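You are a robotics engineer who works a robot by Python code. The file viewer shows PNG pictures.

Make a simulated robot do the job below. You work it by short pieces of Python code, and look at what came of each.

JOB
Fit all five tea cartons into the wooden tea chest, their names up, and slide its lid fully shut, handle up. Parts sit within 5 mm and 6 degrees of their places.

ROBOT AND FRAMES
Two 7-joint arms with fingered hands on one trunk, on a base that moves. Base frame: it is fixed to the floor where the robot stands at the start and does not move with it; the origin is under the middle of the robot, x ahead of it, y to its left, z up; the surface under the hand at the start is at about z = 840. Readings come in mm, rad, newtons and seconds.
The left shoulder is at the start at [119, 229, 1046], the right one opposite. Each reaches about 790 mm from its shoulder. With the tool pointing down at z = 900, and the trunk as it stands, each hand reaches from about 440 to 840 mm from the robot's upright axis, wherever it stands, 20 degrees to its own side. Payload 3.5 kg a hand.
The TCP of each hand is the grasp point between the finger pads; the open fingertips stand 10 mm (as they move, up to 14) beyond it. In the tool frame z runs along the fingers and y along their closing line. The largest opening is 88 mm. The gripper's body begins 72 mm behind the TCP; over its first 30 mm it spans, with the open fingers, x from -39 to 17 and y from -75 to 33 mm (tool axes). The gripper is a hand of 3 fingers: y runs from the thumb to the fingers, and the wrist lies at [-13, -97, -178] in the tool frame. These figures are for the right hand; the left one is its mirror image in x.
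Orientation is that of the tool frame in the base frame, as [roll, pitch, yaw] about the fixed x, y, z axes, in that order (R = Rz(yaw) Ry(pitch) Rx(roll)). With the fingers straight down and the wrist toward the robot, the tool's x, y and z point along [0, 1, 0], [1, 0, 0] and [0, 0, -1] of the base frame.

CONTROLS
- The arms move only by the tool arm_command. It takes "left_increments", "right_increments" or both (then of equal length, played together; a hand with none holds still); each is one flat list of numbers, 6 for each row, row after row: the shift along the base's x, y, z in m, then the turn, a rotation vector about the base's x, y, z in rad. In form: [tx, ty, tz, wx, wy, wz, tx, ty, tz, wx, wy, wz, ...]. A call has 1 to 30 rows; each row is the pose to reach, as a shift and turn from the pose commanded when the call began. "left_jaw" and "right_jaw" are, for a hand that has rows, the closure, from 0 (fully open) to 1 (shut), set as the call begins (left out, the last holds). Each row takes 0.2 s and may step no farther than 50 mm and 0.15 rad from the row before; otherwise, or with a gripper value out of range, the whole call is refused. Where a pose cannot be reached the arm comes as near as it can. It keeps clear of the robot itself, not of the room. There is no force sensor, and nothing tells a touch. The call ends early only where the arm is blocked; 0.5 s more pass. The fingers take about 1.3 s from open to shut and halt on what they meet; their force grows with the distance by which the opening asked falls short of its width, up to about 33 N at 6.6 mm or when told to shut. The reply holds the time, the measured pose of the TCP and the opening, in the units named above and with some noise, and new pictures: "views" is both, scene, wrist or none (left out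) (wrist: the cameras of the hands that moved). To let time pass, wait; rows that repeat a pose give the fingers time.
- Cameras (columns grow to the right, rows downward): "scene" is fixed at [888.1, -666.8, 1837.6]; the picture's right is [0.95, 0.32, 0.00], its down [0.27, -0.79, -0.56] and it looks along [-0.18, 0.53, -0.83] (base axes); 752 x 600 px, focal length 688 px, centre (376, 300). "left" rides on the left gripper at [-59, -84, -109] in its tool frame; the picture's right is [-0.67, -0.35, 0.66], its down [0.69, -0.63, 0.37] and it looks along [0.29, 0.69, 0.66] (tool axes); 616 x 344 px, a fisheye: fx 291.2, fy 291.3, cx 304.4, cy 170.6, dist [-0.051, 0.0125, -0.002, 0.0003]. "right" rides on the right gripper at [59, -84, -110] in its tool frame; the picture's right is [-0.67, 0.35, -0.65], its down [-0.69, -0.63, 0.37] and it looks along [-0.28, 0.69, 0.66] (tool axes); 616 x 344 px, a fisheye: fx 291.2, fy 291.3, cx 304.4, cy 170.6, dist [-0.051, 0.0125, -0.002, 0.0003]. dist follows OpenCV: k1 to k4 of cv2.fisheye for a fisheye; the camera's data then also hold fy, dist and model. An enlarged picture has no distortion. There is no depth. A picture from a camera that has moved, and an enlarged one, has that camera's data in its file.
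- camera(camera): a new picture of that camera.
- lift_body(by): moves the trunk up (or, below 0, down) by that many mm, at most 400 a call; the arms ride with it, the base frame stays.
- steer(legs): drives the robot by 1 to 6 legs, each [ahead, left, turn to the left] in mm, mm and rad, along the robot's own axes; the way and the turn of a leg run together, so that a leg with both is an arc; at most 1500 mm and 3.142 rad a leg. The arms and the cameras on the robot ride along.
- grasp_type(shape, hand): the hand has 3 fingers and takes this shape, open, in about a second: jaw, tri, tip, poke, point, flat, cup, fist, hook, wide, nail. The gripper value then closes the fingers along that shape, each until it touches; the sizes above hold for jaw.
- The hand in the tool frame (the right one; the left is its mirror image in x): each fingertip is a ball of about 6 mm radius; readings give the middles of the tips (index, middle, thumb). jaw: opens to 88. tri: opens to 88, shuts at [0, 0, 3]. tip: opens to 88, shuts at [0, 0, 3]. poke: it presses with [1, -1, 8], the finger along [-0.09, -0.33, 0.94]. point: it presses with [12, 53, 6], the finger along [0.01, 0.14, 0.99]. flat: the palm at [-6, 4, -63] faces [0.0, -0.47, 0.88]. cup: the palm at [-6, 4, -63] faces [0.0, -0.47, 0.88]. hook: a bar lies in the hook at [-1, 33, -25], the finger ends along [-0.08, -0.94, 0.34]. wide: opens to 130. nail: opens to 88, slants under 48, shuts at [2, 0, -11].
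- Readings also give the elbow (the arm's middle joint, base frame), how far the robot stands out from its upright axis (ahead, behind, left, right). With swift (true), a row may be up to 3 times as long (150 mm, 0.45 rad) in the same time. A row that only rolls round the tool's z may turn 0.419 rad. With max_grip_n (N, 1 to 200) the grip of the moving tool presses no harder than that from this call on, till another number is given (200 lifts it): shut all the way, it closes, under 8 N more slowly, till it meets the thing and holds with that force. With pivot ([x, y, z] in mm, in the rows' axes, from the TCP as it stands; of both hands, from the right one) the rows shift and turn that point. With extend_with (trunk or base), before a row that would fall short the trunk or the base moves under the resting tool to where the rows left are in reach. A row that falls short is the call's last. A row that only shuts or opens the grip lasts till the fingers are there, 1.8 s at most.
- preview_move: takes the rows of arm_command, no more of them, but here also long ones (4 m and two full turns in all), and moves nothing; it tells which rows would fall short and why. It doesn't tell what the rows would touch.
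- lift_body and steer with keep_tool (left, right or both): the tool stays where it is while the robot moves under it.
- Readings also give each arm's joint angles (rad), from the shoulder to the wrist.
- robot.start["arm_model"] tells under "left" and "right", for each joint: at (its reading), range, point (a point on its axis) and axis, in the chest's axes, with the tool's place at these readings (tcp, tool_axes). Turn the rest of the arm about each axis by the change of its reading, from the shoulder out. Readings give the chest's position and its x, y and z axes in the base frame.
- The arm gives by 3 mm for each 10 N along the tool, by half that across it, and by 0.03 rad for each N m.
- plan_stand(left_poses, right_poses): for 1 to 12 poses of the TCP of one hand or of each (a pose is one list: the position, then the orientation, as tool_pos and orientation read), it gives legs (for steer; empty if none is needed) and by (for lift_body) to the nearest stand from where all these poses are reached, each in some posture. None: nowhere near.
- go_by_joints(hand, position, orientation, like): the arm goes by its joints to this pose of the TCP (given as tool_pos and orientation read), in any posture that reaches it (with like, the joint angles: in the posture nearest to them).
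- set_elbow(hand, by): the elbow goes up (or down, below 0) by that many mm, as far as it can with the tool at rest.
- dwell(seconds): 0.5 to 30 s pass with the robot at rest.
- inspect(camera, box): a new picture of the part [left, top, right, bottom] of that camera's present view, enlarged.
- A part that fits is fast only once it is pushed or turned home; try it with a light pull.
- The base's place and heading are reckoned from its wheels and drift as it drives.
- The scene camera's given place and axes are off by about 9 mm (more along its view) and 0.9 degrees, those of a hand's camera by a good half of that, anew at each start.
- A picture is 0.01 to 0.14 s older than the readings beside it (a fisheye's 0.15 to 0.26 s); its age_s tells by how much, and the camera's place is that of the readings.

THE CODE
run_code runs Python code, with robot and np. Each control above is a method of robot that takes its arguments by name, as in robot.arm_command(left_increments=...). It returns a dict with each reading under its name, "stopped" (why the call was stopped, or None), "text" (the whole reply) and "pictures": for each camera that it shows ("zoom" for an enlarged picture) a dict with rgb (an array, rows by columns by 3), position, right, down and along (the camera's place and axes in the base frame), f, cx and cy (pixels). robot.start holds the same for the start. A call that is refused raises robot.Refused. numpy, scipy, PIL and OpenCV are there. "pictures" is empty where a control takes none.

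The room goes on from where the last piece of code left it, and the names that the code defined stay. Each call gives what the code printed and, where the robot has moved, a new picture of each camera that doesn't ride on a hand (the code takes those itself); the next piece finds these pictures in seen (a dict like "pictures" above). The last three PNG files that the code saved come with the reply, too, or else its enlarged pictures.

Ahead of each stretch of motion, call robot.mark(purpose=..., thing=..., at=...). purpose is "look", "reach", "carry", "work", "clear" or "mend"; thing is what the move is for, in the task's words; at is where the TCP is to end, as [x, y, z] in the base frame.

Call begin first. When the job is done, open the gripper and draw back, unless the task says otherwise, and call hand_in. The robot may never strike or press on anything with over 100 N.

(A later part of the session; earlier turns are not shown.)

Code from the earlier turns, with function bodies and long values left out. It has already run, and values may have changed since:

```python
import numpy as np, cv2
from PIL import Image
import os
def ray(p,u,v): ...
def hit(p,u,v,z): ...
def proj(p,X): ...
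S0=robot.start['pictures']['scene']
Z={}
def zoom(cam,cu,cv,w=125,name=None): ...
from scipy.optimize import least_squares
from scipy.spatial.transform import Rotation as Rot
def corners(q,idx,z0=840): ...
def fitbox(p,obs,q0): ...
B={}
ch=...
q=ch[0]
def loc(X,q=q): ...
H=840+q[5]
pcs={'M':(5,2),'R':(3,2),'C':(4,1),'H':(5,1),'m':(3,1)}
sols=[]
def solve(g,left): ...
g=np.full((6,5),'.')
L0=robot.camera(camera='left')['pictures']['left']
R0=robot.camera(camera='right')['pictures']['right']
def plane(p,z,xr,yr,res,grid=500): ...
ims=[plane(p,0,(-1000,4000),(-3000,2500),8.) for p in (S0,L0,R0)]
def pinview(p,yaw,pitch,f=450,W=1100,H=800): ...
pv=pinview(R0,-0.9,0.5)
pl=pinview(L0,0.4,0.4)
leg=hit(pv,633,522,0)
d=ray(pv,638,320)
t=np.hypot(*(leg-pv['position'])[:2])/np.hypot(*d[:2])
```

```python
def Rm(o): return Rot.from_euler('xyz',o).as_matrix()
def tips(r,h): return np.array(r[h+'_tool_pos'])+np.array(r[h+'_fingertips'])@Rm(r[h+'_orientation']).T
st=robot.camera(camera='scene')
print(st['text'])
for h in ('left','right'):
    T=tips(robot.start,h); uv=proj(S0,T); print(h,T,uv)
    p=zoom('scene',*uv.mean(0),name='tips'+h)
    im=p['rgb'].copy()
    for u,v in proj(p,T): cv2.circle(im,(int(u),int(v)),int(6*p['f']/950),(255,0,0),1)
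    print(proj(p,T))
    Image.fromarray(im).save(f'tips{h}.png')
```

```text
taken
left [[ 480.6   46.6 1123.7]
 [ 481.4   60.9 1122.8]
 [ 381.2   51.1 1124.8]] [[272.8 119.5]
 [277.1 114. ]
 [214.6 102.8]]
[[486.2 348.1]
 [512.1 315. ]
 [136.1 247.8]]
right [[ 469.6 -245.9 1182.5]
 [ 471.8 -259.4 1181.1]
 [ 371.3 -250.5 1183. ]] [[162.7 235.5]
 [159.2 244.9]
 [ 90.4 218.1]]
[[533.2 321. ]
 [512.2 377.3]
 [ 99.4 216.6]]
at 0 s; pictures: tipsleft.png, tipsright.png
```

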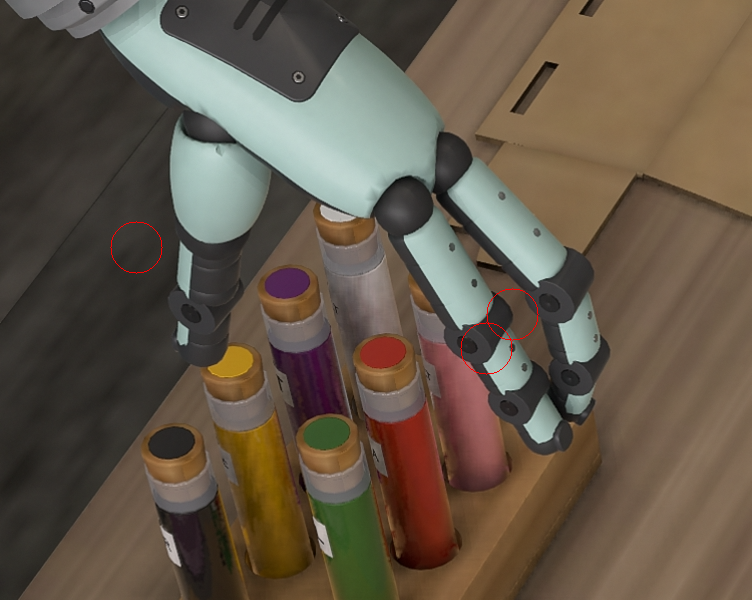

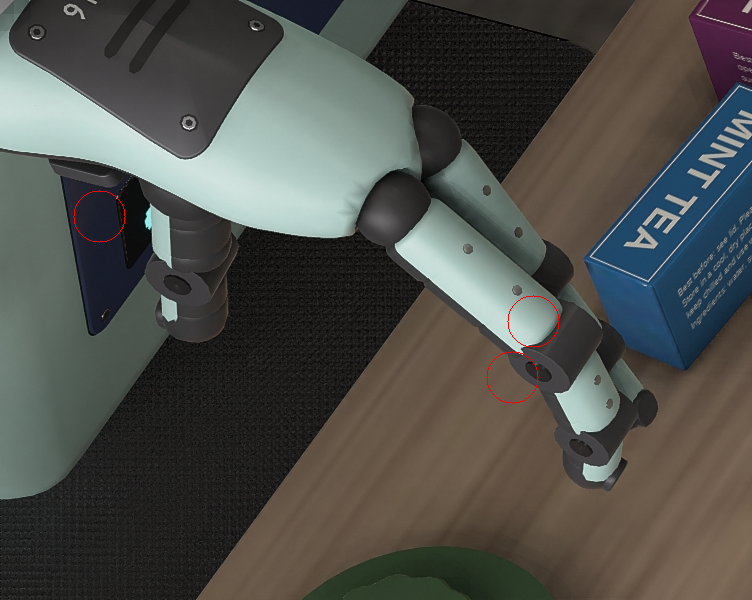

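```python
zoom('left',335,50,w=130,name='L0a'); zoom('left',400,215,w=240,name='L0b'); zoom('right',100,70,w=200,name='R0a')
for k in ('L0a','L0b','R0a'): print({a:b for a,b in Z[k].items() if a!='rgb'},Z[k]['rgb'].shape)
```

```text
{'position': array([ 348.1,   -7.8, 1235.1]), 'right': array([-0.3, -0.7, -0.7]), 'down': array([-0.6,  0.7, -0.4]), 'along': array([ 0.7,  0.3, -0.7]), 'f': 1173.7, 'cx': 157.7, 'cy': 862.3, 'age_s': 0.194} (616, 616, 3)
{'position': array([ 348.1,   -7.8, 1235.1]), 'right': array([-0.3, -0.7, -0.7]), 'down': array([-0.6,  0.7, -0.4]), 'along': array([ 0.7,  0.3, -0.7]), 'f': 549.2, 'cx': 48.7, 'cy': 189.9, 'age_s': 0.194} (616, 616, 3)
{'position': array([ 338.2, -190.3, 1294.9]), 'right': array([ 0.3, -0.7,  0.7]), 'down': array([-0.6, -0.7, -0.4]), 'along': array([ 0.7, -0.3, -0.7]), 'f': 311.4, 'cx': 667.7, 'cy': 667.7, 'age_s': 0.245} (616, 616, 3)
at 0 s; pictures: 021_zoom.png, 022_zoom.png, 023_zoom.png
```

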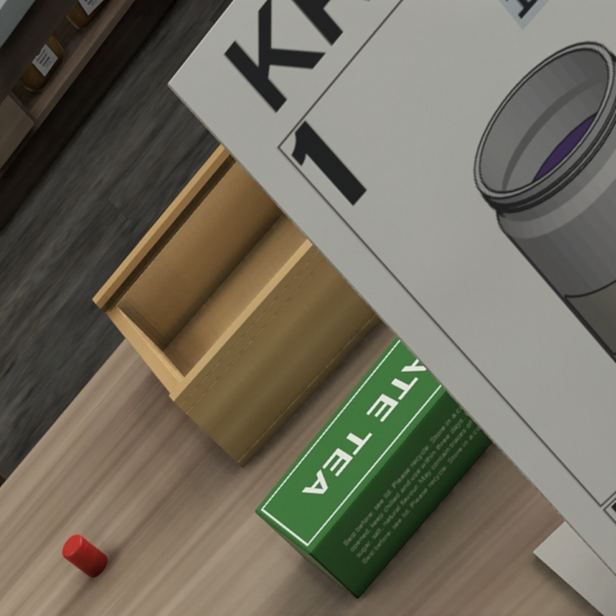

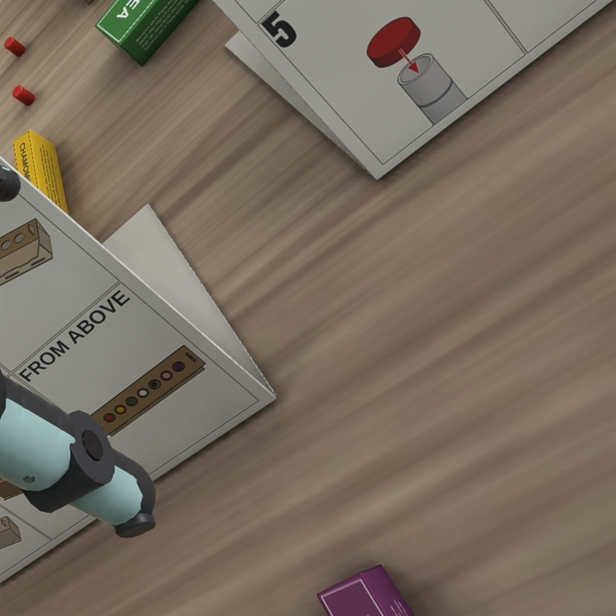

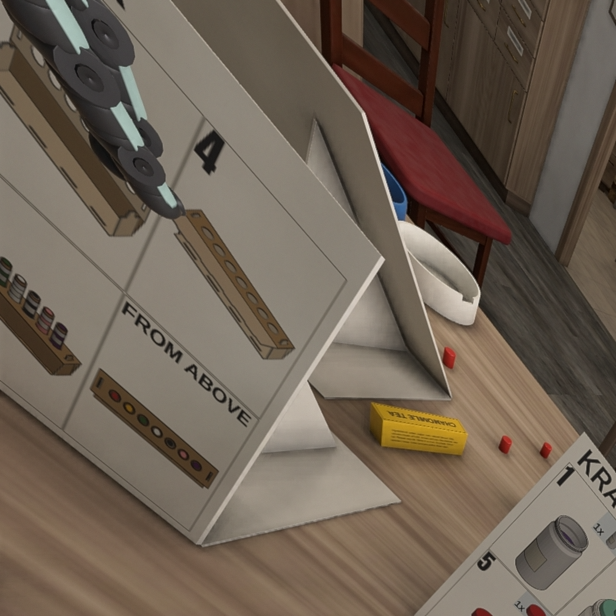

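```python
zoom('scene',372,275,w=188,name='S_cards'); zoom('scene',550,250,w=150,name='S_pegs'); zoom('scene',160,305,w=125,name='S_cap')
```

```text
at 0 s; pictures: 024_zoom.png, 025_zoom.png, 026_zoom.png
```

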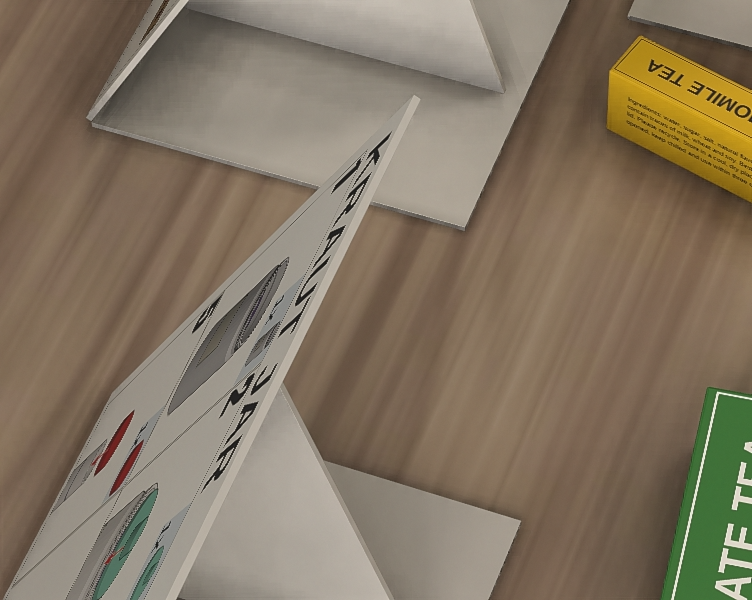

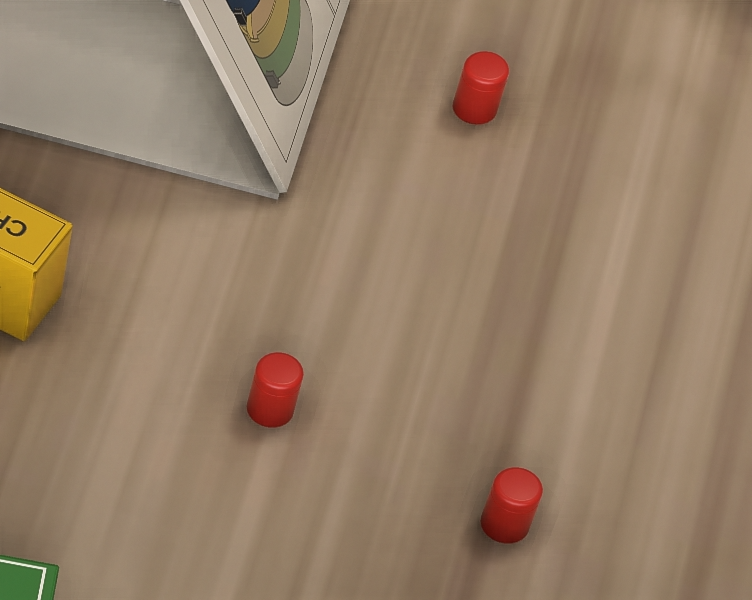

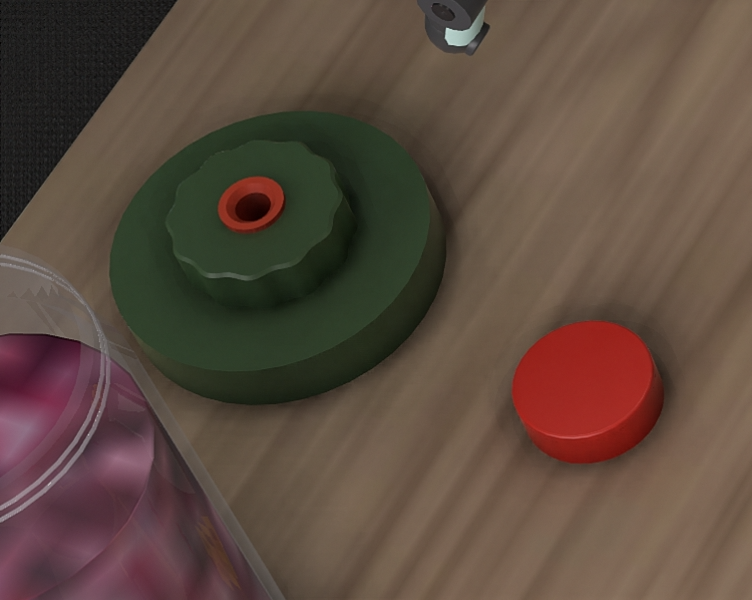

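```python
np.set_printoptions(precision=2,suppress=True,linewidth=150)
Z['L0']=L0; Z['R0']=R0; Z['S0']=S0
for k in Z:
    Z[k]['cam']='left' if k.startswith('L0') else 'right' if k.startswith('R0') else 'scene'; Z[k]['stand']=0
STAND=0
PAR={}; PRI={}
def par(n,v,sig=None,mean=None):
    PAR[n]=np.array(v,float)
    if sig is not None: PRI[n]=(np.array(v if mean is None else mean,float),np.array(sig,float))
par('c_scene',np.zeros(6),[6,6,9,.013,.013,.013]); par('c_left',np.zeros(6),[3.5,3.5,4,.007,.007,.007]); par('c_right',np.zeros(6),[3.5,3.5,4,.007,.007,.007])
par('zt',[840.],[4]); par('s0',np.zeros(3),[.01,.01,1e-5]); par('Hc',[41.])
SC={0:np.zeros(2)}
def standT(P,s):
    v=P['s%d'%s]; R=Rot.from_rotvec([0,0,v[2]]).as_matrix(); c=np.r_[SC[s],0]
    return R, c-R@c+np.r_[v[:2],0]     # true = R@reported + t
def cal(p,P=None):
    P=P or PAR; c=P['c_'+p['cam']]
    R=np.stack([p['right'],p['down'],p['along']],1); U,_,Vt=np.linalg.svd(R); R=U@Vt
    o=np.array(p['position'])+R@c[:3]; R=R@Rot.from_rotvec(c[3:]).as_matrix()
    if p['cam']!='scene':
        if 'pose' in p and p['pose'] in P:
            e=P[p['pose']]; o=o+e[:3]; R=Rot.from_rotvec(e[3:]).as_matrix()@R
        Rs,t=standT(P,p['stand']); o=Rs@o+t; R=Rs@R
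    q=dict(p); q.update(position=o,right=R[:,0],down=R[:,1],along=R[:,2]); return q
def point(P,s):
    if s[0]=='pt': return P[s[1]]
    if s[0]=='fix':
        R,t=standT(P,s[2]); return R@s[1]+t
    if s[0]=='box':
        x,y,a=P['p_'+s[1]]; L,W=P['d_'+s[1].split('#')[0]][:2]; H=P['d_chest'][2] if s[1].startswith('chest') else P['Hc'][0]
        return corners([x,y,a,L,W,H],[s[2]],P['zt'][0])[0]
    if s[0]=='fn': return s[1](P)
OBS=[]
def ob(k,s,uv,sig=1.0): OBS.append((k,s,np.array(uv,float),sig))
def obox(k,n,lst,sig=1.2):
    for i,uv in lst: ob(k,('box',n,i),uv,sig)
def BA(show=2.5):
    names=list(PAR); sz=[len(PAR[n]) for n in names]; off=np.r_[0,np.cumsum(sz)]
    un=lambda x:{n:x[off[i]:off[i+1]] for i,n in enumerate(names)}
    def res(x):
        P=un(x); C={}; out=[]
        for k,s,uv,sig in OBS:
            if k not in C: C[k]=cal(Z[k],P)
            out.append((proj(C[k],point(P,s))[0]-uv)/sig)
        for n,(m,sg) in PRI.items(): out.append((P[n]-m)/sg)
        return np.concatenate(out)
    r=least_squares(res,np.concatenate([PAR[n] for n in names]),x_scale='jac',loss='soft_l1',f_scale=2.0,max_nfev=40)
    PAR.update({k:v.copy() for k,v in un(r.x).items()})
    global SD; SD=un(np.sqrt(np.diag(np.linalg.pinv(r.jac.T@r.jac,rcond=1e-15))))
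    e=r.fun[:2*len(OBS)].reshape(-1,2); print('rms',np.sqrt((e**2).mean()))
    for o,ee in zip(OBS,e):
        if np.hypot(*ee)>show: print('  big',o[0],o[1][1:] if o[1][0]!='fn' else 'fn',o[2],ee*o[3])
def rep(*ns):
    for n in ns:
        v=PAR[n].copy(); s=SD[n].copy()
        if n[:2]=='c_': v[3:]*=57.296; s[3:]*=57.296
        if n[:2]=='p_' or (n[0]=='s' and n[1:].isdigit()): v[2]*=57.296; s[2]*=57.296
        print(n,v,'+-',s)
for k,(q,e) in B.items(): par('p_'+k,q[:3]); par('d_'+k,q[3:5])
par('p_chest',ch[0][:3]); par('d_chest',ch[0][3:])
obox('mate','mate',[((1,1,1),(336,42)),((1,-1,1),(528,76)),((-1,1,1),(244,462)),((-1,-1,1),(448,502)),((-1,1,0),(236,534)),((-1,-1,0),(435,574))])
obox('roo','roo',[((-1,1,1),(246,142)),((1,1,1),(565,217)),((-1,-1,1),(199,331)),((1,-1,1),(526,412)),((-1,-1,0),(193,397)),((1,-1,0),(509,476))])
obox('cham','cham',[((-1,1,1),(260,158)),((1,1,1),(568,311)),((-1,-1,1),(213,210)),((1,-1,1),(524,370)),((-1,-1,0),(209,298)),((1,-1,0),(511,452)),((1,1,0),(556,393))])
obox('near','hib',[((-1,1,1),(230,127)),((1,1,1),(607,232)),((-1,-1,1),(190,181)),((1,-1,1),(571,289)),((1,-1,0),(592,376)),((1,1,0),(629,319))])
obox('near','mint',[((1,1,1),(240,248)),((1,-1,1),(305,272)),((-1,1,1),(86,425)),((-1,-1,1),(153,452)),((-1,-1,0),(187,536)),((1,-1,0),(336,360))])
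obox('chest','chest',[((-1,1,1),(247.5,11)),((1,1,1),(634,127)),((-1,-1,1),(127,395)),((1,-1,1),(547,535)),((-1,-1,0),(108,461)),((1,-1,0),(504,597))],1.0)
obox('L0a','chest',[((1,1,1),(93,299)),((-1,1,1),(174,402)),((-1,1,0),(242,465))])
obox('L0a','mate',[((1,-1,1),(256,511)),((1,1,1),(308,556)),((1,1,0),(357,598))])
obox('L0b','hib',[((1,1,1),(317,594)),((1,-1,1),(360,572)),((1,-1,0),(382,565))])
obox('R0a','cham',[((-1,-1,0),(380,447)),((1,-1,0),(462,455)),((-1,1,1),(370,403)),((1,-1,1),(468,433))])
def opt(n,lst,z=840):
    if n not in PAR: par(n,hit(cal(Z[lst[0][0]]),*lst[0][1],z))
    for k,uv,*s in lst: ob(k,('pt',n),uv,s[0] if s else 1.0)
opt('k1top',[('S_cards',(414,95)),('L0a',(168,84)),('R0a',(584,432))],1080)
opt('k1base',[('S_cards',(521,521)),('L0a',(533,552)),('L0b',(224,44))])
opt('k1bot',[('S_cards',(113,390),1.5),('L0b',(378,180)),('R0',(109.5,134.5))])
opt('k2base',[('S_cards',(465,227)),('L0b',(149,204)),('R0a',(402,501))])
opt('k2bot',[('S_cards',(87,118)),('L0b',(276,398)),('R0a',(198,545))])
opt('peg1',[('S_pegs',(512,505)),('L0a',(85,556)),('L0b',(15,46)),('R0a',(546,450))],850)
opt('peg2',[('S_pegs',(275,389.5)),('L0b',(23.5,95.5)),('R0a',(506,444.5))],850)
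opt('peg3',[('S_pegs',(481,87)),('R0a',(449,357))],850)
opt('k3bot',[('S_pegs',(286,192)),('R0a',(452,399))])
opt('cap',[('S_cap',(588,391),2),('L0',(583.7,193.7)),('R0',(81.3,256))],846)
TL=tips(robot.start,'left'); TR=tips(robot.start,'right')
for k,T,uvs in (('tipsleft',TL,[(545,428),(571,400),(203,341)]),('tipsright',TR,[(632,408),(593,464),(195,314)])):
    for t,uv in zip(T,uvs): ob(k,('fix',t,0),uv,10)
BA(); rep('c_scene','c_left','c_right','zt','Hc',*[a+b for b in ('mate','roo','cham','hib','mint','chest') for a in ('p_','d_')]); print(PAR['k1top'])
```

```text
rms 0.55808660713021
c_scene [ 1.32  1.64 -8.53  0.88 -1.1   1.29] +- [3.69 2.74 5.46 0.15 0.17 0.2 ]
c_left [ 5.32 -2.75 -2.35 -0.3   0.05  0.66] +- [1.4  2.65 1.45 0.22 0.16 0.23]
c_right [-3.17  6.73  9.1  -0.33  0.21 -0.69] +- [2.64 1.88 1.97 0.21 0.23 0.24]
zt [840.78] +- [2.88]
Hc [40.59] +- [0.37]
p_mate [814.7  -69.5   94.47] +- [2.47 2.47 0.26]
d_mate [138.94  54.38] +- [0.86 0.4 ]
p_roo [ 845.15 -221.86    2.69] +- [2.69 2.35 0.28]
d_roo [82.5  54.23] +- [0.54 0.43]
p_cham [750.79 152.79 -17.19] +- [2.39 3.12 0.31]
d_cham [110.16  26.83] +- [0.69 0.42]
p_hib [291.64 111.09  -3.08] +- [2.2  2.71 0.31]
d_hib [138.36  25.95] +- [0.88 0.38]
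p_mint [257.57  37.55  81.55] +- [2.21 2.48 0.36]
d_mint [82.2  25.57] +- [0.6  0.42]
p_chest [1001.86 -105.72   -3.46] +- [3.38 2.94 0.25]
d_chest [156.01 184.66  60.2 ] +- [0.97 1.15 0.68]
[ 676.86  -66.48 1104.37]
at 0 s; pictures: none, as the robot has not moved
```

```python
c=cal(Z['near']); zt=PAR['zt'][0]
for z in (865,870,875,880,885): print(z,hit(c,343,110,z),hit(c,583,175,z),'hole1',hit(c,435,72,z),'hole2',hit(c,583,64,z))
print('bottom',hit(c,598,230,zt),hit(c,660,135,zt),hit(c,740,12,zt))
c2=cal(Z['tipsleft'])
for z in (940,950,960,970,980): print(z,hit(c2,173,441,z),hit(c2,326,432,z))
cs=cal(S0)
for n,(u,v) in dict(tbl_near_right=(0,497),tbl_near_far=(310,0),tbl_far_left=(717,50),tbl_far_r=(630,598),tbl_edge=(250,598),card1a=(190,519),card1b=(307,568),card1c=(408,331),card2a=(302,230),card2b=(393,256),card2c=(458,110),card3a=(436,205),card3b=(530,229),jar=(118,368),airlock=(100,457)).items():
    print(n,hit(cs,u,v,zt))
AM=robot.start['arm_model']
def fk(h,q,full=False):
    m=AM[h]; R=np.eye(3); t=np.zeros(3); pts=[]
    for a,p,ax,qq in zip(m['at'],m['point'],m['axis'],q):
        p=np.array(p); ax=np.array(ax)/np.linalg.norm(ax)
        pts.append(R@p+t)
        Rj=Rot.from_rotvec(ax*(qq-a)).as_matrix()
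        t=R@(p-Rj@p)+t; R=R@Rj
    pos=R@np.array(m['tcp'])+t; Rt=R@np.array(m['tool_axes']).T
    return (pos,Rt,np.array(pts)) if full else (pos,Rt)
def chestT(r): return np.array(r['chest axes']).T, np.array(r['chest position'])
def ik(h,pos,Rt,q0,CT,w=3.0):
    Rc,tc=CT; pl=Rc.T@(np.array(pos)-tc); Rl=Rc.T@Rt; rg=np.array(AM[h]['range'])
    def f(q):
        p,R=fk(h,q); return np.r_[p-pl,200*Rot.from_matrix(R@Rl.T).as_rotvec(),w*(q-q0)]
    r=least_squares(f,np.clip(q0,rg[:,0]+.03,rg[:,1]-.03),bounds=(rg[:,0]+.02,rg[:,1]-.02))
    return r.x,np.linalg.norm(r.fun[:6])
def Rdown(ang): # tool y along world angle ang (deg), fingers down
    a=np.radians(ang); y=np.array([np.cos(a),np.sin(a),0]); z=np.array([0,0,-1.]); return np.stack([np.cross(y,z),y,z],1)
def pose(p,R): return [float(x) for x in p]+[float(x) for x in Rot.from_matrix(R).as_euler('xyz')]
print(robot.plan_stand(left_poses=[pose([257.6,37.6,872],Rdown(-8.5)),pose([257.6,37.6,1000],Rdown(-8.5))],right_poses=[pose([291.6,111,872],Rdown(87)),pose([291.6,111,1000],Rdown(87))]))
```

```text
865 [244.72 159.36 865.  ] [334.11 155.13 865.  ] hole1 [266.68 184.45 865.  ] hole2 [313.02 202.24 865.  ]
870 [248.02 155.11 870.  ] [336.95 150.91 870.  ] hole1 [269.87 180.08 870.  ] hole2 [315.98 197.78 870.  ]
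875 [251.33 150.86 875.  ] [339.8  146.68 875.  ] hole1 [273.06 175.7  875.  ] hole2 [318.93 193.31 875.  ]
880 [254.63 146.61 880.  ] [342.65 142.45 880.  ] hole1 [276.25 171.33 880.  ] hole2 [321.89 188.84 880.  ]
885 [257.93 142.36 885.  ] [345.49 138.23 885.  ] hole1 [279.44 166.95 885.  ] hole2 [324.84 184.38 885.  ]
bottom [335.51 153.88 840.78] [337.8  200.31 840.78] [340.81 262.89 840.78]
940 [261.45 192.64 940.  ] [307.27 210.61 940.  ]
950 [268.42 183.07 950.  ] [313.73 200.84 950.  ]
960 [275.39 173.5  960.  ] [320.19 191.08 960.  ]
970 [282.36 163.94 970.  ] [326.65 181.31 970.  ]
980 [289.33 154.37 980.  ] [333.11 171.54 980.  ]
tbl_near_right [ 218.77 -532.02  840.78]
tbl_near_far [192.74 810.8  840.78]
tbl_far_left [1179.84  878.97  840.78]
tbl_far_r [1128.26 -386.    840.78]
tbl_edge [ 637.19 -545.53  840.78]
card1a [ 508.33 -473.56  840.78]
card1b [ 697.27 -484.67  840.78]
card1c [719.08 -67.92 840.78]
card2a [459.46  90.08 840.78]
card2b [645.16  80.73 840.78]
card2c [658.81 508.43 840.78]
card3a [687.35 226.21 840.78]
card3b [873.65 218.74 840.78]
jar [ 275.39 -282.87  840.78]
airlock [ 330.15 -430.24  840.78]
{'stopped': None, 'text': 'legs: [[-75.0, 0.0, 0.0]]\nby: 100.0', 'legs': [[-75.0, 0.0, 0.0]], 'by': 100.0, 'pictures': {}}
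at 0 s; pictures: scene
```

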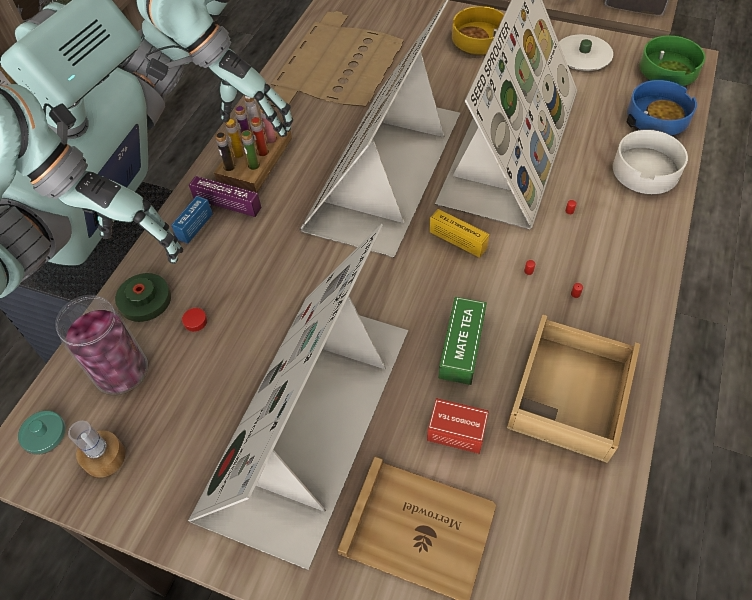

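```python
CT0=chestT(robot.start)
def CTat(x,y,th,CT=CT0):
    R=Rot.from_rotvec([0,0,th]).as_matrix(); return R@CT[0], R@CT[1]+np.array([x,y,0])
def path_ik(h,q,poses,CT,n=8):
    p0,R0_=fk(h,q); p0=CT[0]@p0+CT[1]; R0_=CT[0]@R0_; out=[]
    for p,R in poses:
        rv=Rot.from_matrix(R@R0_.T).as_rotvec(); worst=0
        for s in np.linspace(0,1,n+1)[1:]:
            q,e=ik(h,p0+(np.array(p)-p0)*s,Rot.from_rotvec(rv*s).as_matrix()@R0_,q,CT); worst=max(worst,e)
        p0,R0_=np.array(p,float),R; pts=fk(h,q,True)[2]@CT[0].T+CT[1]
        out.append((q,worst,pts))
    return out
qL=np.array(robot.start['left_joint angles']); qR=np.array(robot.start['right_joint angles'])
for bx,by in ((-200,0),(-250,0),(-300,0),(-250,100)):
    CT=CTat(bx,by,0)
    for h,q,ps in (('left',qL,[([257.6,37.6,960],Rdown(-8.5)),([257.6,37.6,872],Rdown(-8.5))]),('right',qR,[([291.6,111,1000],Rdown(87)),([291.6,111,872],Rdown(87))])):
        o=path_ik(h,q,ps,CT)[-1]; print(bx,by,h,o[0],round(o[1],1),'elbow',o[2][3],'wrist',o[2][5])
def rows_to(p0,R0_,p,R,n):
    rv=Rot.from_matrix(R@R0_.T).as_rotvec()
    return [float(v) for s in np.linspace(0,1,n+1)[1:] for v in np.r_[(np.array(p)-p0)*s/1000,rv*s]]
s=robot.start
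for bx in (200,250,300):
    print(robot.preview_move(left_increments=rows_to(np.array(s['left_tool_pos']),Rm(s['left_orientation']),[257.6+bx,37.6,872],Rdown(-8.5),6))['text'])
    print(robot.preview_move(right_increments=rows_to(np.array(s['right_tool_pos']),Rm(s['right_orientation']),[291.6+bx,111,872],Rdown(87),12))['text'])
```

```text
-200 0 left [ 2.02  0.92 -1.49  2.3   1.58 -1.7   2.29] 0.0 elbow [ 194.89  342.96 1113.3 ] wrist [ 163.69   64.41 1049.84]
-200 0 right [ 2.31  0.63 -1.88  1.81 -1.57  0.41 -2.98] 58.5 elbow [ 195.86 -241.94 1169.79] wrist [ 254.41    6.29 1037.58]
-250 0 left [ 1.95  0.92 -1.45  2.13  1.54 -1.63  2.08] 0.0 elbow [ 147.27  347.52 1096.48] wrist [ 163.7    64.42 1049.84]
-250 0 right [ 2.3   0.61 -1.93  1.71 -1.57  0.36 -2.98] 75.4 elbow [ 148.17 -235.4  1165.23] wrist [ 232.53    4.07 1030.83]
-300 0 left [ 1.9   0.89 -1.41  1.94  1.52 -1.56  1.89] 0.0 elbow [ 101.78  343.13 1082.73] wrist [ 163.71   64.43 1049.85]
-300 0 right [ 2.29  0.57 -1.97  1.59 -1.57  0.3  -2.98] 92.1 elbow [ 101.47 -227.03 1157.73] wrist [ 210.33    2.47 1023.54]
-250 100 left [ 2.07  0.59 -1.5   1.87  1.6  -1.65  2.17] 0.0 elbow [ 167.74  346.08 1106.77] wrist [ 163.7    64.42 1049.84]
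-250 100 right [ 2.41  0.82 -2.15  1.93 -1.57  0.19 -2.98] 84.6 elbow [ 123.18 -195.63 1196.95] wrist [ 226.24   13.23 1028.79]
every row is in reach
left fingertips at the last pose, as now bent (base frame): [[504.0, 27.0, 871.0], [507.0, 40.0, 870.0], [407.0, 46.0, 872.0]]
right hand would fall short: row 10, 11, 12 (row 10: joint 7 at its end (1 is at the shoulder); short by 35.0 mm and 0.122 rad; another posture of the arm reaches the last pose; with extend_with the robot looks for a place from which the rows are in reach)
right fingertips at the last pose, as now bent (base frame): [[488.0, 162.0, 871.0], [502.0, 162.0, 870.0], [488.0, 63.0, 872.0]]
every row is in reach
left fingertips at the last pose, as now bent (base frame): [[554.0, 27.0, 871.0], [557.0, 40.0, 870.0], [457.0, 46.0, 872.0]]
right hand would fall short: row 9, 10, 11, 12 (row 9: joint 7 at its end (1 is at the shoulder); short by 42.0 mm and 0.14 rad; another posture of the arm reaches the last pose; with extend_with the robot looks for a place from which the rows are in reach)
right fingertips at the last pose, as now bent (base frame): [[538.0, 162.0, 871.0], [552.0, 162.0, 870.0], [538.0, 63.0, 872.0]]
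every row is in reach
left fingertips at the last pose, as now bent (base frame): [[604.0, 27.0, 871.0], [607.0, 40.0, 870.0], [507.0, 46.0, 872.0]]
right hand would fall short: row 8, 9, 10, 11, 12 (row 8: joint 7 at its end (1 is at the shoulder); short by 39.0 mm and 0.122 rad; another posture of the arm reaches the last pose; with extend_with the robot looks for a place from which the rows are in reach)
right fingertips at the last pose, as now bent (base frame): [[588.0, 162.0, 871.0], [602.0, 162.0, 870.0], [588.0, 63.0, 872.0]]
at 0 s; pictures: scene
```

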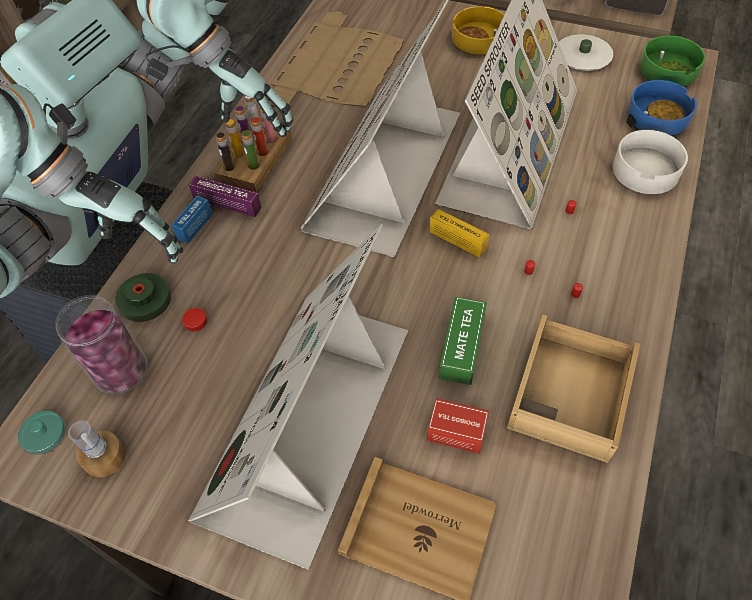

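```python
rng=np.random.default_rng(0)
def sols_ik(h,p,R,CT,n=25):
    rg=np.array(AM[h]['range']); out=[]
    for i in range(n):
        q0=rng.uniform(rg[:,0],rg[:,1]); q0[:4]=np.array([2.1,1.0,-1.4,1.9])+rng.normal(0,.3,4)
        q,e=ik(h,p,R,q0,CT,w=0.3)
        if e<1.5:
            pts=fk(h,q,True)[2]@CT[0].T+CT[1]; m=np.min(np.minimum(q-rg[:,0],rg[:,1]-q)); out.append((m,q,pts[3]))
    return sorted(out,key=lambda o:-o[0])
CT=CTat(-250,0,0)
for o in sols_ik('right',[291.6,111,872],Rdown(87),CT,30): print(round(o[0],2),o[1],o[2])
print('default yaw')
for o in sols_ik('right',[300,-150,900],Rdown(0),CT,20): print(round(o[0],2),o[1],o[2])
```

```text
0.84 [ 1.66  0.43 -0.95  1.36  1.94 -1.43  0.08] [ 172.78 -236.25  985.26]
0.83 [ 1.65  0.43 -0.94  1.36  1.93 -1.45  0.09] [ 172.33 -235.26  982.38]
0.82 [ 1.77  0.5  -1.14  1.37  2.04 -1.25  0.01] [ 175.94 -244.27 1020.08]
0.8 [ 1.79  0.51 -1.18  1.37  2.06 -1.22 -0.  ] [ 176.11 -244.99 1026.35]
0.76 [ 1.58  0.36 -0.79  1.36  1.86 -1.59  0.13] [ 167.14 -224.3   957.41]
0.7 [ 2.22  0.54 -1.85  1.37 -0.86  0.74  2.3 ] [ 158.52 -220.6  1138.94]
0.66 [ 1.93  0.55 -1.39  1.37  2.2  -1.05 -0.1 ] [ 174.73 -245.01 1063.88]
0.63 [ 1.57  0.35 -0.79  1.36 -2.23  1.59  2.32] [ 166.71 -223.46  955.77]
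0.61 [ 1.65  0.42 -0.92  1.36 -2.06  1.46  2.39] [ 171.94 -234.43  979.95]
0.55 [ 1.75  0.49 -1.1   1.37 -1.84  1.29  2.45] [ 175.59 -243.2  1012.81]
0.53 [ 1.97  0.56 -1.45  1.37 -1.42  1.    2.47] [ 173.49 -243.56 1075.35]
0.52 [ 1.9   0.55 -1.35  1.37 -1.55  1.08  2.48] [ 175.31 -245.62 1056.65]
0.49 [ 2.36  0.48 -2.08  1.37 -0.43  0.65  2.06] [ 144.02 -196.31 1169.96]
0.48 [ 2.36  0.48 -2.08  1.37 -0.42  0.65  2.05] [ 143.7  -195.76 1170.49]
0.46 [ 2.38  0.47 -2.11  1.37 -0.36  0.65  2.02] [ 141.6  -192.18 1173.88]
0.38 [ 2.13  0.56 -1.7   1.37  2.48 -0.82 -0.32] [ 165.48 -231.75 1116.84]
0.37 [ 2.43  0.43 -2.19  1.36 -0.19  0.64  1.9 ] [ 135.19 -181.18 1182.99]
0.28 [ 2.48  0.39 -2.29  1.36  0.01  0.64  1.76] [ 127.2  -167.35 1192.11]
0.16 [ 2.5   0.37 -2.33  1.36 -2.7  -0.65 -1.11] [ 123.37 -160.64 1195.68]
0.02 [ 2.6   0.24 -2.55  1.35 -2.25 -0.75 -1.35] [ 102.38 -123.77 1207.74]
0.02 [ 1.37 -0.38  0.24  1.35  2.41  2.54  1.26] [ 77.96 -64.15 883.68]
0.02 [ 1.4   0.08 -0.37  1.35 -2.84  2.04  1.99] [ 137.35 -167.65  896.34]
0.02 [ 2.29  0.51 -1.96  1.37  2.84 -0.69 -0.59] [ 151.84 -209.48 1155.08]
0.02 [ 2.6   0.24 -2.55  1.35  0.51  0.75  1.4 ] [ 102.36 -123.78 1207.77]
0.02 [ 1.35 -0.19 -0.02  1.35  2.84  2.37  1.57] [ 103.01 -106.73  877.69]
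0.02 [ 1.35 -0.19 -0.02  1.35  2.84  2.37  1.57] [ 103.01 -106.73  877.69]
default yaw
0.41 [ 2.47  1.16 -2.12  2.11  1.53 -1.08  1.87] [  73.56 -385.01 1205.38]
0.41 [ 2.46  1.17 -2.1   2.11 -2.2   1.09 -1.87] [  73.96 -386.25 1203.68]
0.4 [ 1.78  1.22 -1.25  2.11  1.61 -1.65  1.86] [  97.65 -429.8  1081.31]
0.4 [ 1.83  1.23 -1.31  2.11  1.6  -1.61  1.86] [  96.08 -428.85 1091.39]
0.4 [ 1.86  1.23 -1.36  2.11  1.6  -1.58  1.86] [  94.98 -427.96 1098.29]
0.4 [ 2.21  1.23 -1.79  2.11  1.56 -1.31  1.86] [  83.81 -410.8  1159.61]
0.4 [ 1.91  1.24 -1.42  2.11  1.59 -1.54  1.86] [  93.51 -426.51 1107.2 ]
0.4 [ 2.12  1.24 -1.67  2.11  1.57 -1.38  1.86] [  87.11 -417.24 1142.84]
0.02 [ 1.13  0.57 -0.27  2.08  2.4   2.84  2.63] [ 110.22 -335.9   868.3 ]
0.02 [ 2.78  0.93 -2.55  2.09 -2.02  0.68 -1.59] [  53.98 -317.   1268.74]
0.02 [ 1.17  0.71 -0.37  2.08  2.75  2.6   2.98] [ 112.1  -364.82  895.1 ]
0.02 [ 2.78  0.93 -2.55  2.09 -2.02  0.68 -1.59] [  53.98 -317.   1268.74]
0.02 [ 2.78  0.93 -2.55  2.09 -2.02  0.68 -1.59] [  53.98 -317.   1268.74]
at 0 s; pictures: none, as the robot has not moved
```

```python
def best(h,p,ang,CT,seed):
    rg=np.array(AM[h]['range']); b=(-1,None,None)
    for dq in (0,1,2):
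        q0=np.array(seed,float)+np.array([.3,0,-.45,0,0,0,0])*(dq-1)
        q,e=ik(h,p,Rdown(ang),q0,CT,w=0.5)
        m=np.min(np.minimum(q-rg[:,0],rg[:,1]-q))
        if e<2 and m>b[0]: b=(m,q,(fk(h,q,True)[2]@CT[0].T+CT[1])[3])
    return b
sR=[2.0,.8,-1.5,1.6,1.9,-1.2,.9]; sL=[2.0,.8,-1.5,1.6,-1.9,1.2,-.9]
tasks=[('right','hib put',[1004,-60,880],266.5,sR),('right','mate get',[815,-70,872],184.5,sR),('right','mate put',[1030,-122,880],176.5,sR),('right','roo get',[845,-222,872],182.7,sR),('right','roo put',[960,-118,890],266.5,sR),
('left','mint put',[976,-62,890],86.5,sL),('left','roo get',[845,-222,872],182.7,sL),('left','cham get',[751,153,872],72.8,sL),('right','cham get',[751,153,872],72.8,[2,1,-1.5,1.6,1.5,-2.2,2.8]),('right','cham get b',[751,153,872],72.8,[2,1,-1.5,1.6,-2.2,2.2,-.5]),('left','cham put',[1000,-134,890],176.5,sL),('left','lid get',[740,-380,852],176.5,sL),('left','lid in',[1018,165,905],86.5,sL),('left','lid end',[1007,-20,905],86.5,sL)]
for bx,by in ((1450,-100),(1420,0),(1400,60)):
    CT=CTat(bx,by,np.radians(177)); print(bx,by)
    for h,n,p,a,sd in tasks:
        b=best(h,p,a,CT,sd); print('  ',h,n,round(b[0],2),b[1],b[2])
```

```text
1450 -100
   right hib put 0.48 [ 1.52  0.93 -0.94  2.03  2.04 -1.35  0.21] [1087.02  303.97  998.76]
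   right mate get 1.0 [ 1.85  0.66 -1.31  1.51  1.49 -1.53  1.65] [1043.82  204.68 1051.61]
   right mate put 0.36 [ 2.49  0.54 -1.79  2.15  1.77 -1.48  2.62] [1092.94  121.85 1216.12]
   right roo get 0.63 [ 2.2   0.22 -1.68  1.15  1.73 -1.34  1.8 ] [1057.81   50.67 1110.13]
   right roo put 0.76 [ 1.63  0.72 -0.98  1.76  2.03 -1.39  0.18] [1054.98  240.09 1002.25]
   left mint put 0.14 [ 2.66  0.69 -2.39  1.85 -2.72 -0.52 -1.34] [1095.71 -331.85 1250.06]
   left roo get 0.57 [ 2.28  1.08 -2.    1.92 -2.25  1.14 -1.87] [1074.85 -455.02 1169.98]
   left cham get -1 None None
   right cham get -1 None None
   right cham get b -1 None None
   left cham put 0.17 [ 2.66  0.83 -2.11  2.34 -2.21  1.16 -1.36] [1106.61 -368.74 1256.87]
   left lid get 0.39 [ 2.09  1.22 -2.04  1.41 -1.75  0.73 -2.61] [1085.62 -502.27 1127.18]
   left lid in 0.26 [ 2.71  0.06 -2.25  1.26 -2.58 -0.64 -0.92] [1133.77 -150.41 1210.76]
   left lid end 0.18 [ 2.73  0.6  -2.34  1.88 -2.68 -0.47 -1.28] [1110.79 -301.89 1264.57]
1420 0
   right hib put 0.54 [ 1.69  0.66 -1.08  1.97  1.85 -1.29  0.46] [1017.94  320.11 1010.39]
   right mate get 0.81 [ 2.16  0.42 -1.66  1.37  1.65 -1.33  1.81] [1017.92  208.26 1116.12]
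   right mate put 0.33 [ 2.52  0.23 -1.66  1.87  1.93 -1.59  2.67] [1073.32  129.45 1198.02]
   right roo get 0.23 [ 2.24 -0.17 -1.64  0.65  1.84 -1.4   1.69] [1076.24   47.16 1077.9 ]
   right roo put 0.86 [ 1.76  0.47 -1.08  1.65  1.9  -1.32  0.34] [1006.97  256.74 1014.86]
   left mint put -1 None None
   left roo get 0.41 [ 2.19  1.45 -1.94  2.1  -2.33  1.15 -2.06] [1106.72 -445.35 1145.94]
   left cham get -1 None None
   right cham get -1 None None
   right cham get b -1 None None
   left cham put -1 None None
   left lid get 0.09 [ 2.    1.46 -1.97  1.44 -1.63  0.71 -2.91] [1104.07 -455.86 1115.85]
   left lid in 0.19 [ 2.76  0.39 -2.21  1.78 -2.67 -0.39 -1.13] [1095.61 -134.69 1261.2 ]
   left lid end 0.07 [ 2.82  0.89 -2.5   2.17 -2.77 -0.43 -1.42] [1107.35 -288.36 1279.57]
1400 60
   right hib put 0.63 [ 1.77  0.49 -1.14  1.89  1.77 -1.27  0.58] [ 987.14  321.9  1018.36]
   right mate get 0.64 [ 2.22  0.23 -1.68  1.23  1.72 -1.35  1.85] [1009.15  211.67 1116.4 ]
   right mate put 0.37 [ 2.6   0.04 -1.65  1.64  2.03 -1.57  2.62] [1083.11  133.96 1193.44]
   right roo get -1 None None
   right roo put 0.78 [ 2.09  0.38 -1.43  1.53  2.02 -0.93  0.27] [ 994.31  262.25 1097.97]
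   left mint put -1 None None
   left roo get 0.36 [ 2.04  1.67 -1.8   2.16 -2.32  1.14 -2.23] [1138.21 -426.6  1124.76]
   left cham get -1 None None
   right cham get -1 None None
   right cham get b -1 None None
   left cham put -1 None None
   left lid get -1 None None
   left lid in 0.17 [ 2.8   0.56 -2.25  2.03 -2.68 -0.29 -1.26] [1078.9  -125.66 1278.67]
   left lid end -1 None None
at 0 s; pictures: none, as the robot has not moved
```

```python
tasks=[(h,n,p,a,sR if 'cham get' not in n or h=='left' else sd) for h,n,p,a,sd in tasks]
for bx,by in ((1450,-100),(1420,0),(1400,60),(1400,150)):
    CT=CTat(bx,by,np.radians(177)); print(bx,by)
    for h,n,p,a,sd in tasks:
        if h=='right' and 'cham' not in n: continue
        b=best(h,p,a,CT,sd); print('  ',h,n,round(b[0],2),b[1],b[2])
```

```text
1450 -100
   left mint put 0.66 [ 1.59  0.81 -0.95  1.86  2.06 -1.4   0.17] [1030.09 -427.69 1000.54]
   left roo get 0.6 [ 1.71  1.1  -1.25  1.92  1.52 -1.65  1.86] [1061.12 -491.66 1056.95]
   left cham get -1 None None
   right cham get -1 None None
   right cham get b -1 None None
   left cham put 0.17 [ 2.51  0.9  -1.95  2.34  1.6  -1.34  2.42] [1085.23 -392.4  1225.75]
   left lid get 1.1 [ 1.53  1.23 -1.14  1.41  1.56 -1.18  0.95] [1090.51 -531.76 1033.86]
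   left lid in 0.62 [ 2.11  0.22 -1.38  1.27  2.13 -1.03  0.15] [1037.82 -215.61 1091.01]
   left lid end 0.63 [ 1.68  0.72 -1.    1.88  2.01 -1.37  0.32] [1019.22 -393.85 1016.57]
1420 0
   left mint put 0.4 [ 1.4   1.13 -0.81  2.11  2.19 -1.4   0.08] [1052.58 -421.1  1002.53]
   left roo get 0.42 [ 1.54  1.44 -1.14  2.1   1.5  -1.5   1.67] [1102.98 -467.99 1063.26]
   left cham get -1 None None
   right cham get -1 None None
   right cham get b -1 None None
   left cham put -1 None None
   left lid get 1.08 [ 1.41  1.45 -1.1   1.43  1.7  -1.05  0.69] [1112.04 -476.51 1045.89]
   left lid in 0.73 [ 1.81  0.48 -1.09  1.78  1.88 -1.31  0.48] [ 981.77 -212.84 1029.97]
   left lid end 0.33 [ 1.53  1.04 -0.88  2.18  2.12 -1.37  0.27] [1030.47 -392.25 1016.05]
1400 60
   left mint put 0.3 [ 1.24  1.34 -0.68  2.22  2.31 -1.38 -0.06] [1083.07 -410.43 1012.77]
   left roo get 0.36 [ 1.46  1.65 -1.13  2.15  1.5  -1.31  1.51] [1138.06 -437.98 1082.38]
   left cham get -1 None None
   right cham get -1 None None
   right cham get b -1 None None
   left cham put -1 None None
   left lid get 1.01 [ 1.34  1.56 -1.09  1.39  1.83 -0.98  0.48] [1120.13 -433.2  1054.46]
   left lid in 0.48 [ 1.75  0.66 -1.07  2.03  1.89 -1.31  0.55] [ 964.65 -211.25 1029.98]
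   left lid end 0.2 [ 1.39  1.26 -0.76  2.32  2.23 -1.35  0.16] [1056.66 -388.26 1021.52]
1400 150
   left mint put 0.26 [ 1.26  1.73 -0.86  2.18  2.6  -1.24 -0.57] [1163.05 -358.02 1083.82]
   left roo get 0.48 [ 2.2   1.85 -2.05  2.03  1.51 -0.95  1.13] [1190.13 -356.65 1121.77]
   left cham get 0.53 [ 1.71  0.44 -0.76  0.69  2.33 -1.92 -0.62] [ 962.96  -64.92 1004.88]
   right cham get -1 None None
   right cham get b -1 None None
   left cham put -1 None None
   left lid get 0.8 [ 1.23  1.52 -0.94  1.06  2.06 -1.05  0.08] [1117.8  -343.23 1037.85]
   left lid in 0.27 [ 1.61  0.95 -0.96  2.24  2.01 -1.32  0.44] [ 993.11 -212.14 1023.99]
   left lid end 0.19 [ 1.24  1.66 -0.73  2.32  2.51 -1.23 -0.32] [1148.69 -354.27 1073.58]
at 0 s; pictures: none, as the robot has not moved
```

```python
def hz(cam,box,name):
    r=robot.inspect(camera=cam,box=[int(b) for b in box]); p=r['pictures']['zoom']; p['cam']=cam; p['stand']=STAND; Z[name]=p; return p
p=hz('right',[250,230,520,343],'R0b')
print(p['f'],p['cx'],p['cy'])
p=hz('right',[270,0,480,110],'R0c')
print(p['f'],p['cx'],p['cy'])
p=hz('left',[150,0,290,100],'L0c')
```

```text
439.4 96.8 54.2
625.3 86.0 631.6
at 0 s; pictures: 036_zoom.png, 037_zoom.png, 038_zoom.png
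```

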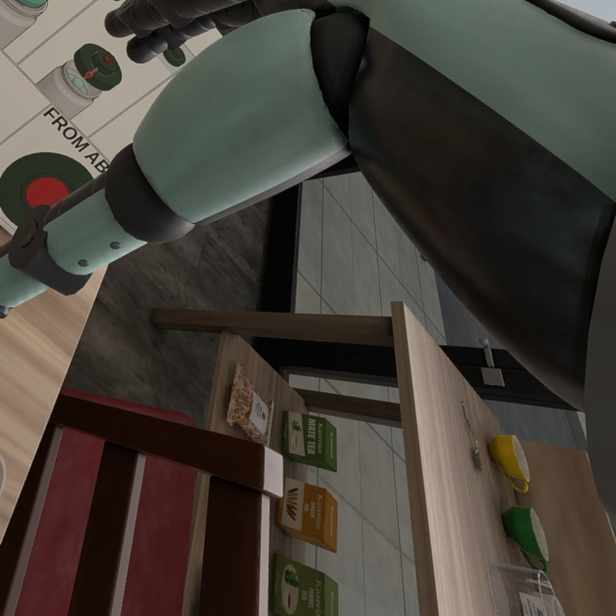

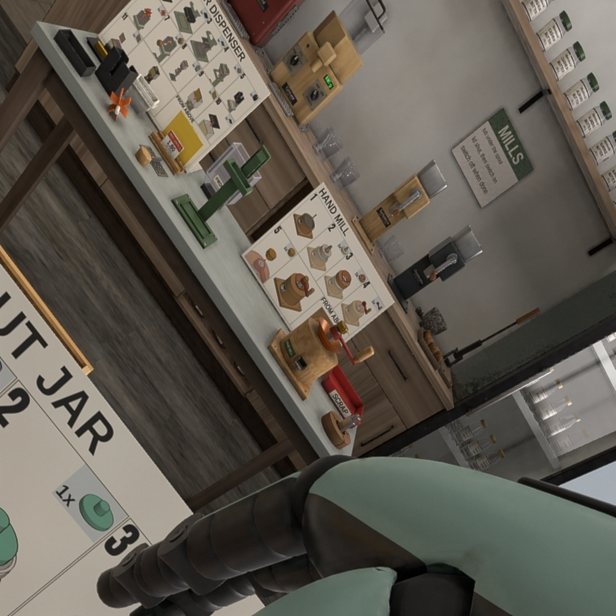

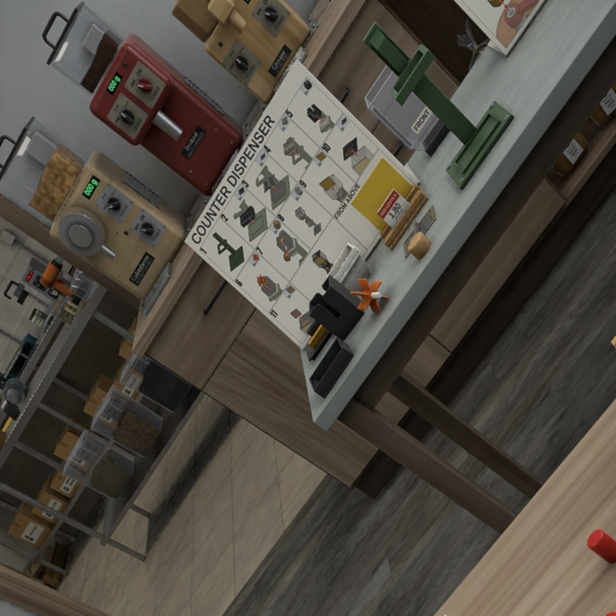

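```python
def upview(ps,yaw,pitch,f=450,W=1100,H=800):
    out=None
    for p in ps:
        p=cal(p)
        a=np.array([np.cos(pitch)*np.cos(yaw),np.cos(pitch)*np.sin(yaw),-np.sin(pitch)]); r=np.array([np.sin(yaw),-np.cos(yaw),0]); d=np.cross(a,r)
        U,V=np.meshgrid(np.arange(W),np.arange(H))
        D=a+((U.ravel()-W/2)/f)[:,None]*r+((V.ravel()-H/2)/f)[:,None]*d
        uv=proj(p,p['position']+D*1000)
        if p.get('model')!='fisheye': uv[D@p['along']<0.02]=-10
        uv=uv.reshape(H,W,2).astype(np.float32)
        im=cv2.remap(p['rgb'],uv[...,0],uv[...,1],cv2.INTER_LINEAR)
        ok=(uv[...,0]>1)&(uv[...,1]>1)&(uv[...,0]<p['rgb'].shape[1]-2)&(uv[...,1]<p['rgb'].shape[0]-2)&(im.sum(2)>6)
        if out is None: out=np.zeros_like(im)
        out[ok]=im[ok]
    return dict(rgb=out,position=p['position'],right=r,down=d,along=a,f=f,cx=W/2,cy=H/2)
def gam(im,g=0.7): return (255*(im/255.)**g).astype(np.uint8)
def allviews(cam,tag):
    p0=robot.camera(camera=cam)['pictures'][cam]; p0['cam']=cam; p0['stand']=STAND; Z[tag]=p0
    out=[]
    for i,b in enumerate([[150,0,460,343],[20,240,260,343],[180,250,440,343],[360,240,600,343],[20,0,260,100],[180,0,440,90],[360,0,600,100],[0,70,110,270],[505,70,615,270]]):
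        try: out.append(hz(cam,b,tag+'_%d'%i))
        except Exception as e: print(b,e)
    return [p0]+sorted(out,key=lambda p:p['f'])
AR=allviews('right','R0x'); AL=allviews('left','L0x')
v1=upview(AR,-1.4,0.7,f=350); v2=upview(AL,-1.2,0.7,f=350); v3=upview(AL,1.2,0.5,f=350)
for n,v in (('v1',v1),('v2',v2),('v3',v3)): Image.fromarray(gam(v['rgb'])).save(n+'.png')
```

```text
at 0 s; pictures: v1.png, v2.png, v3.png
```

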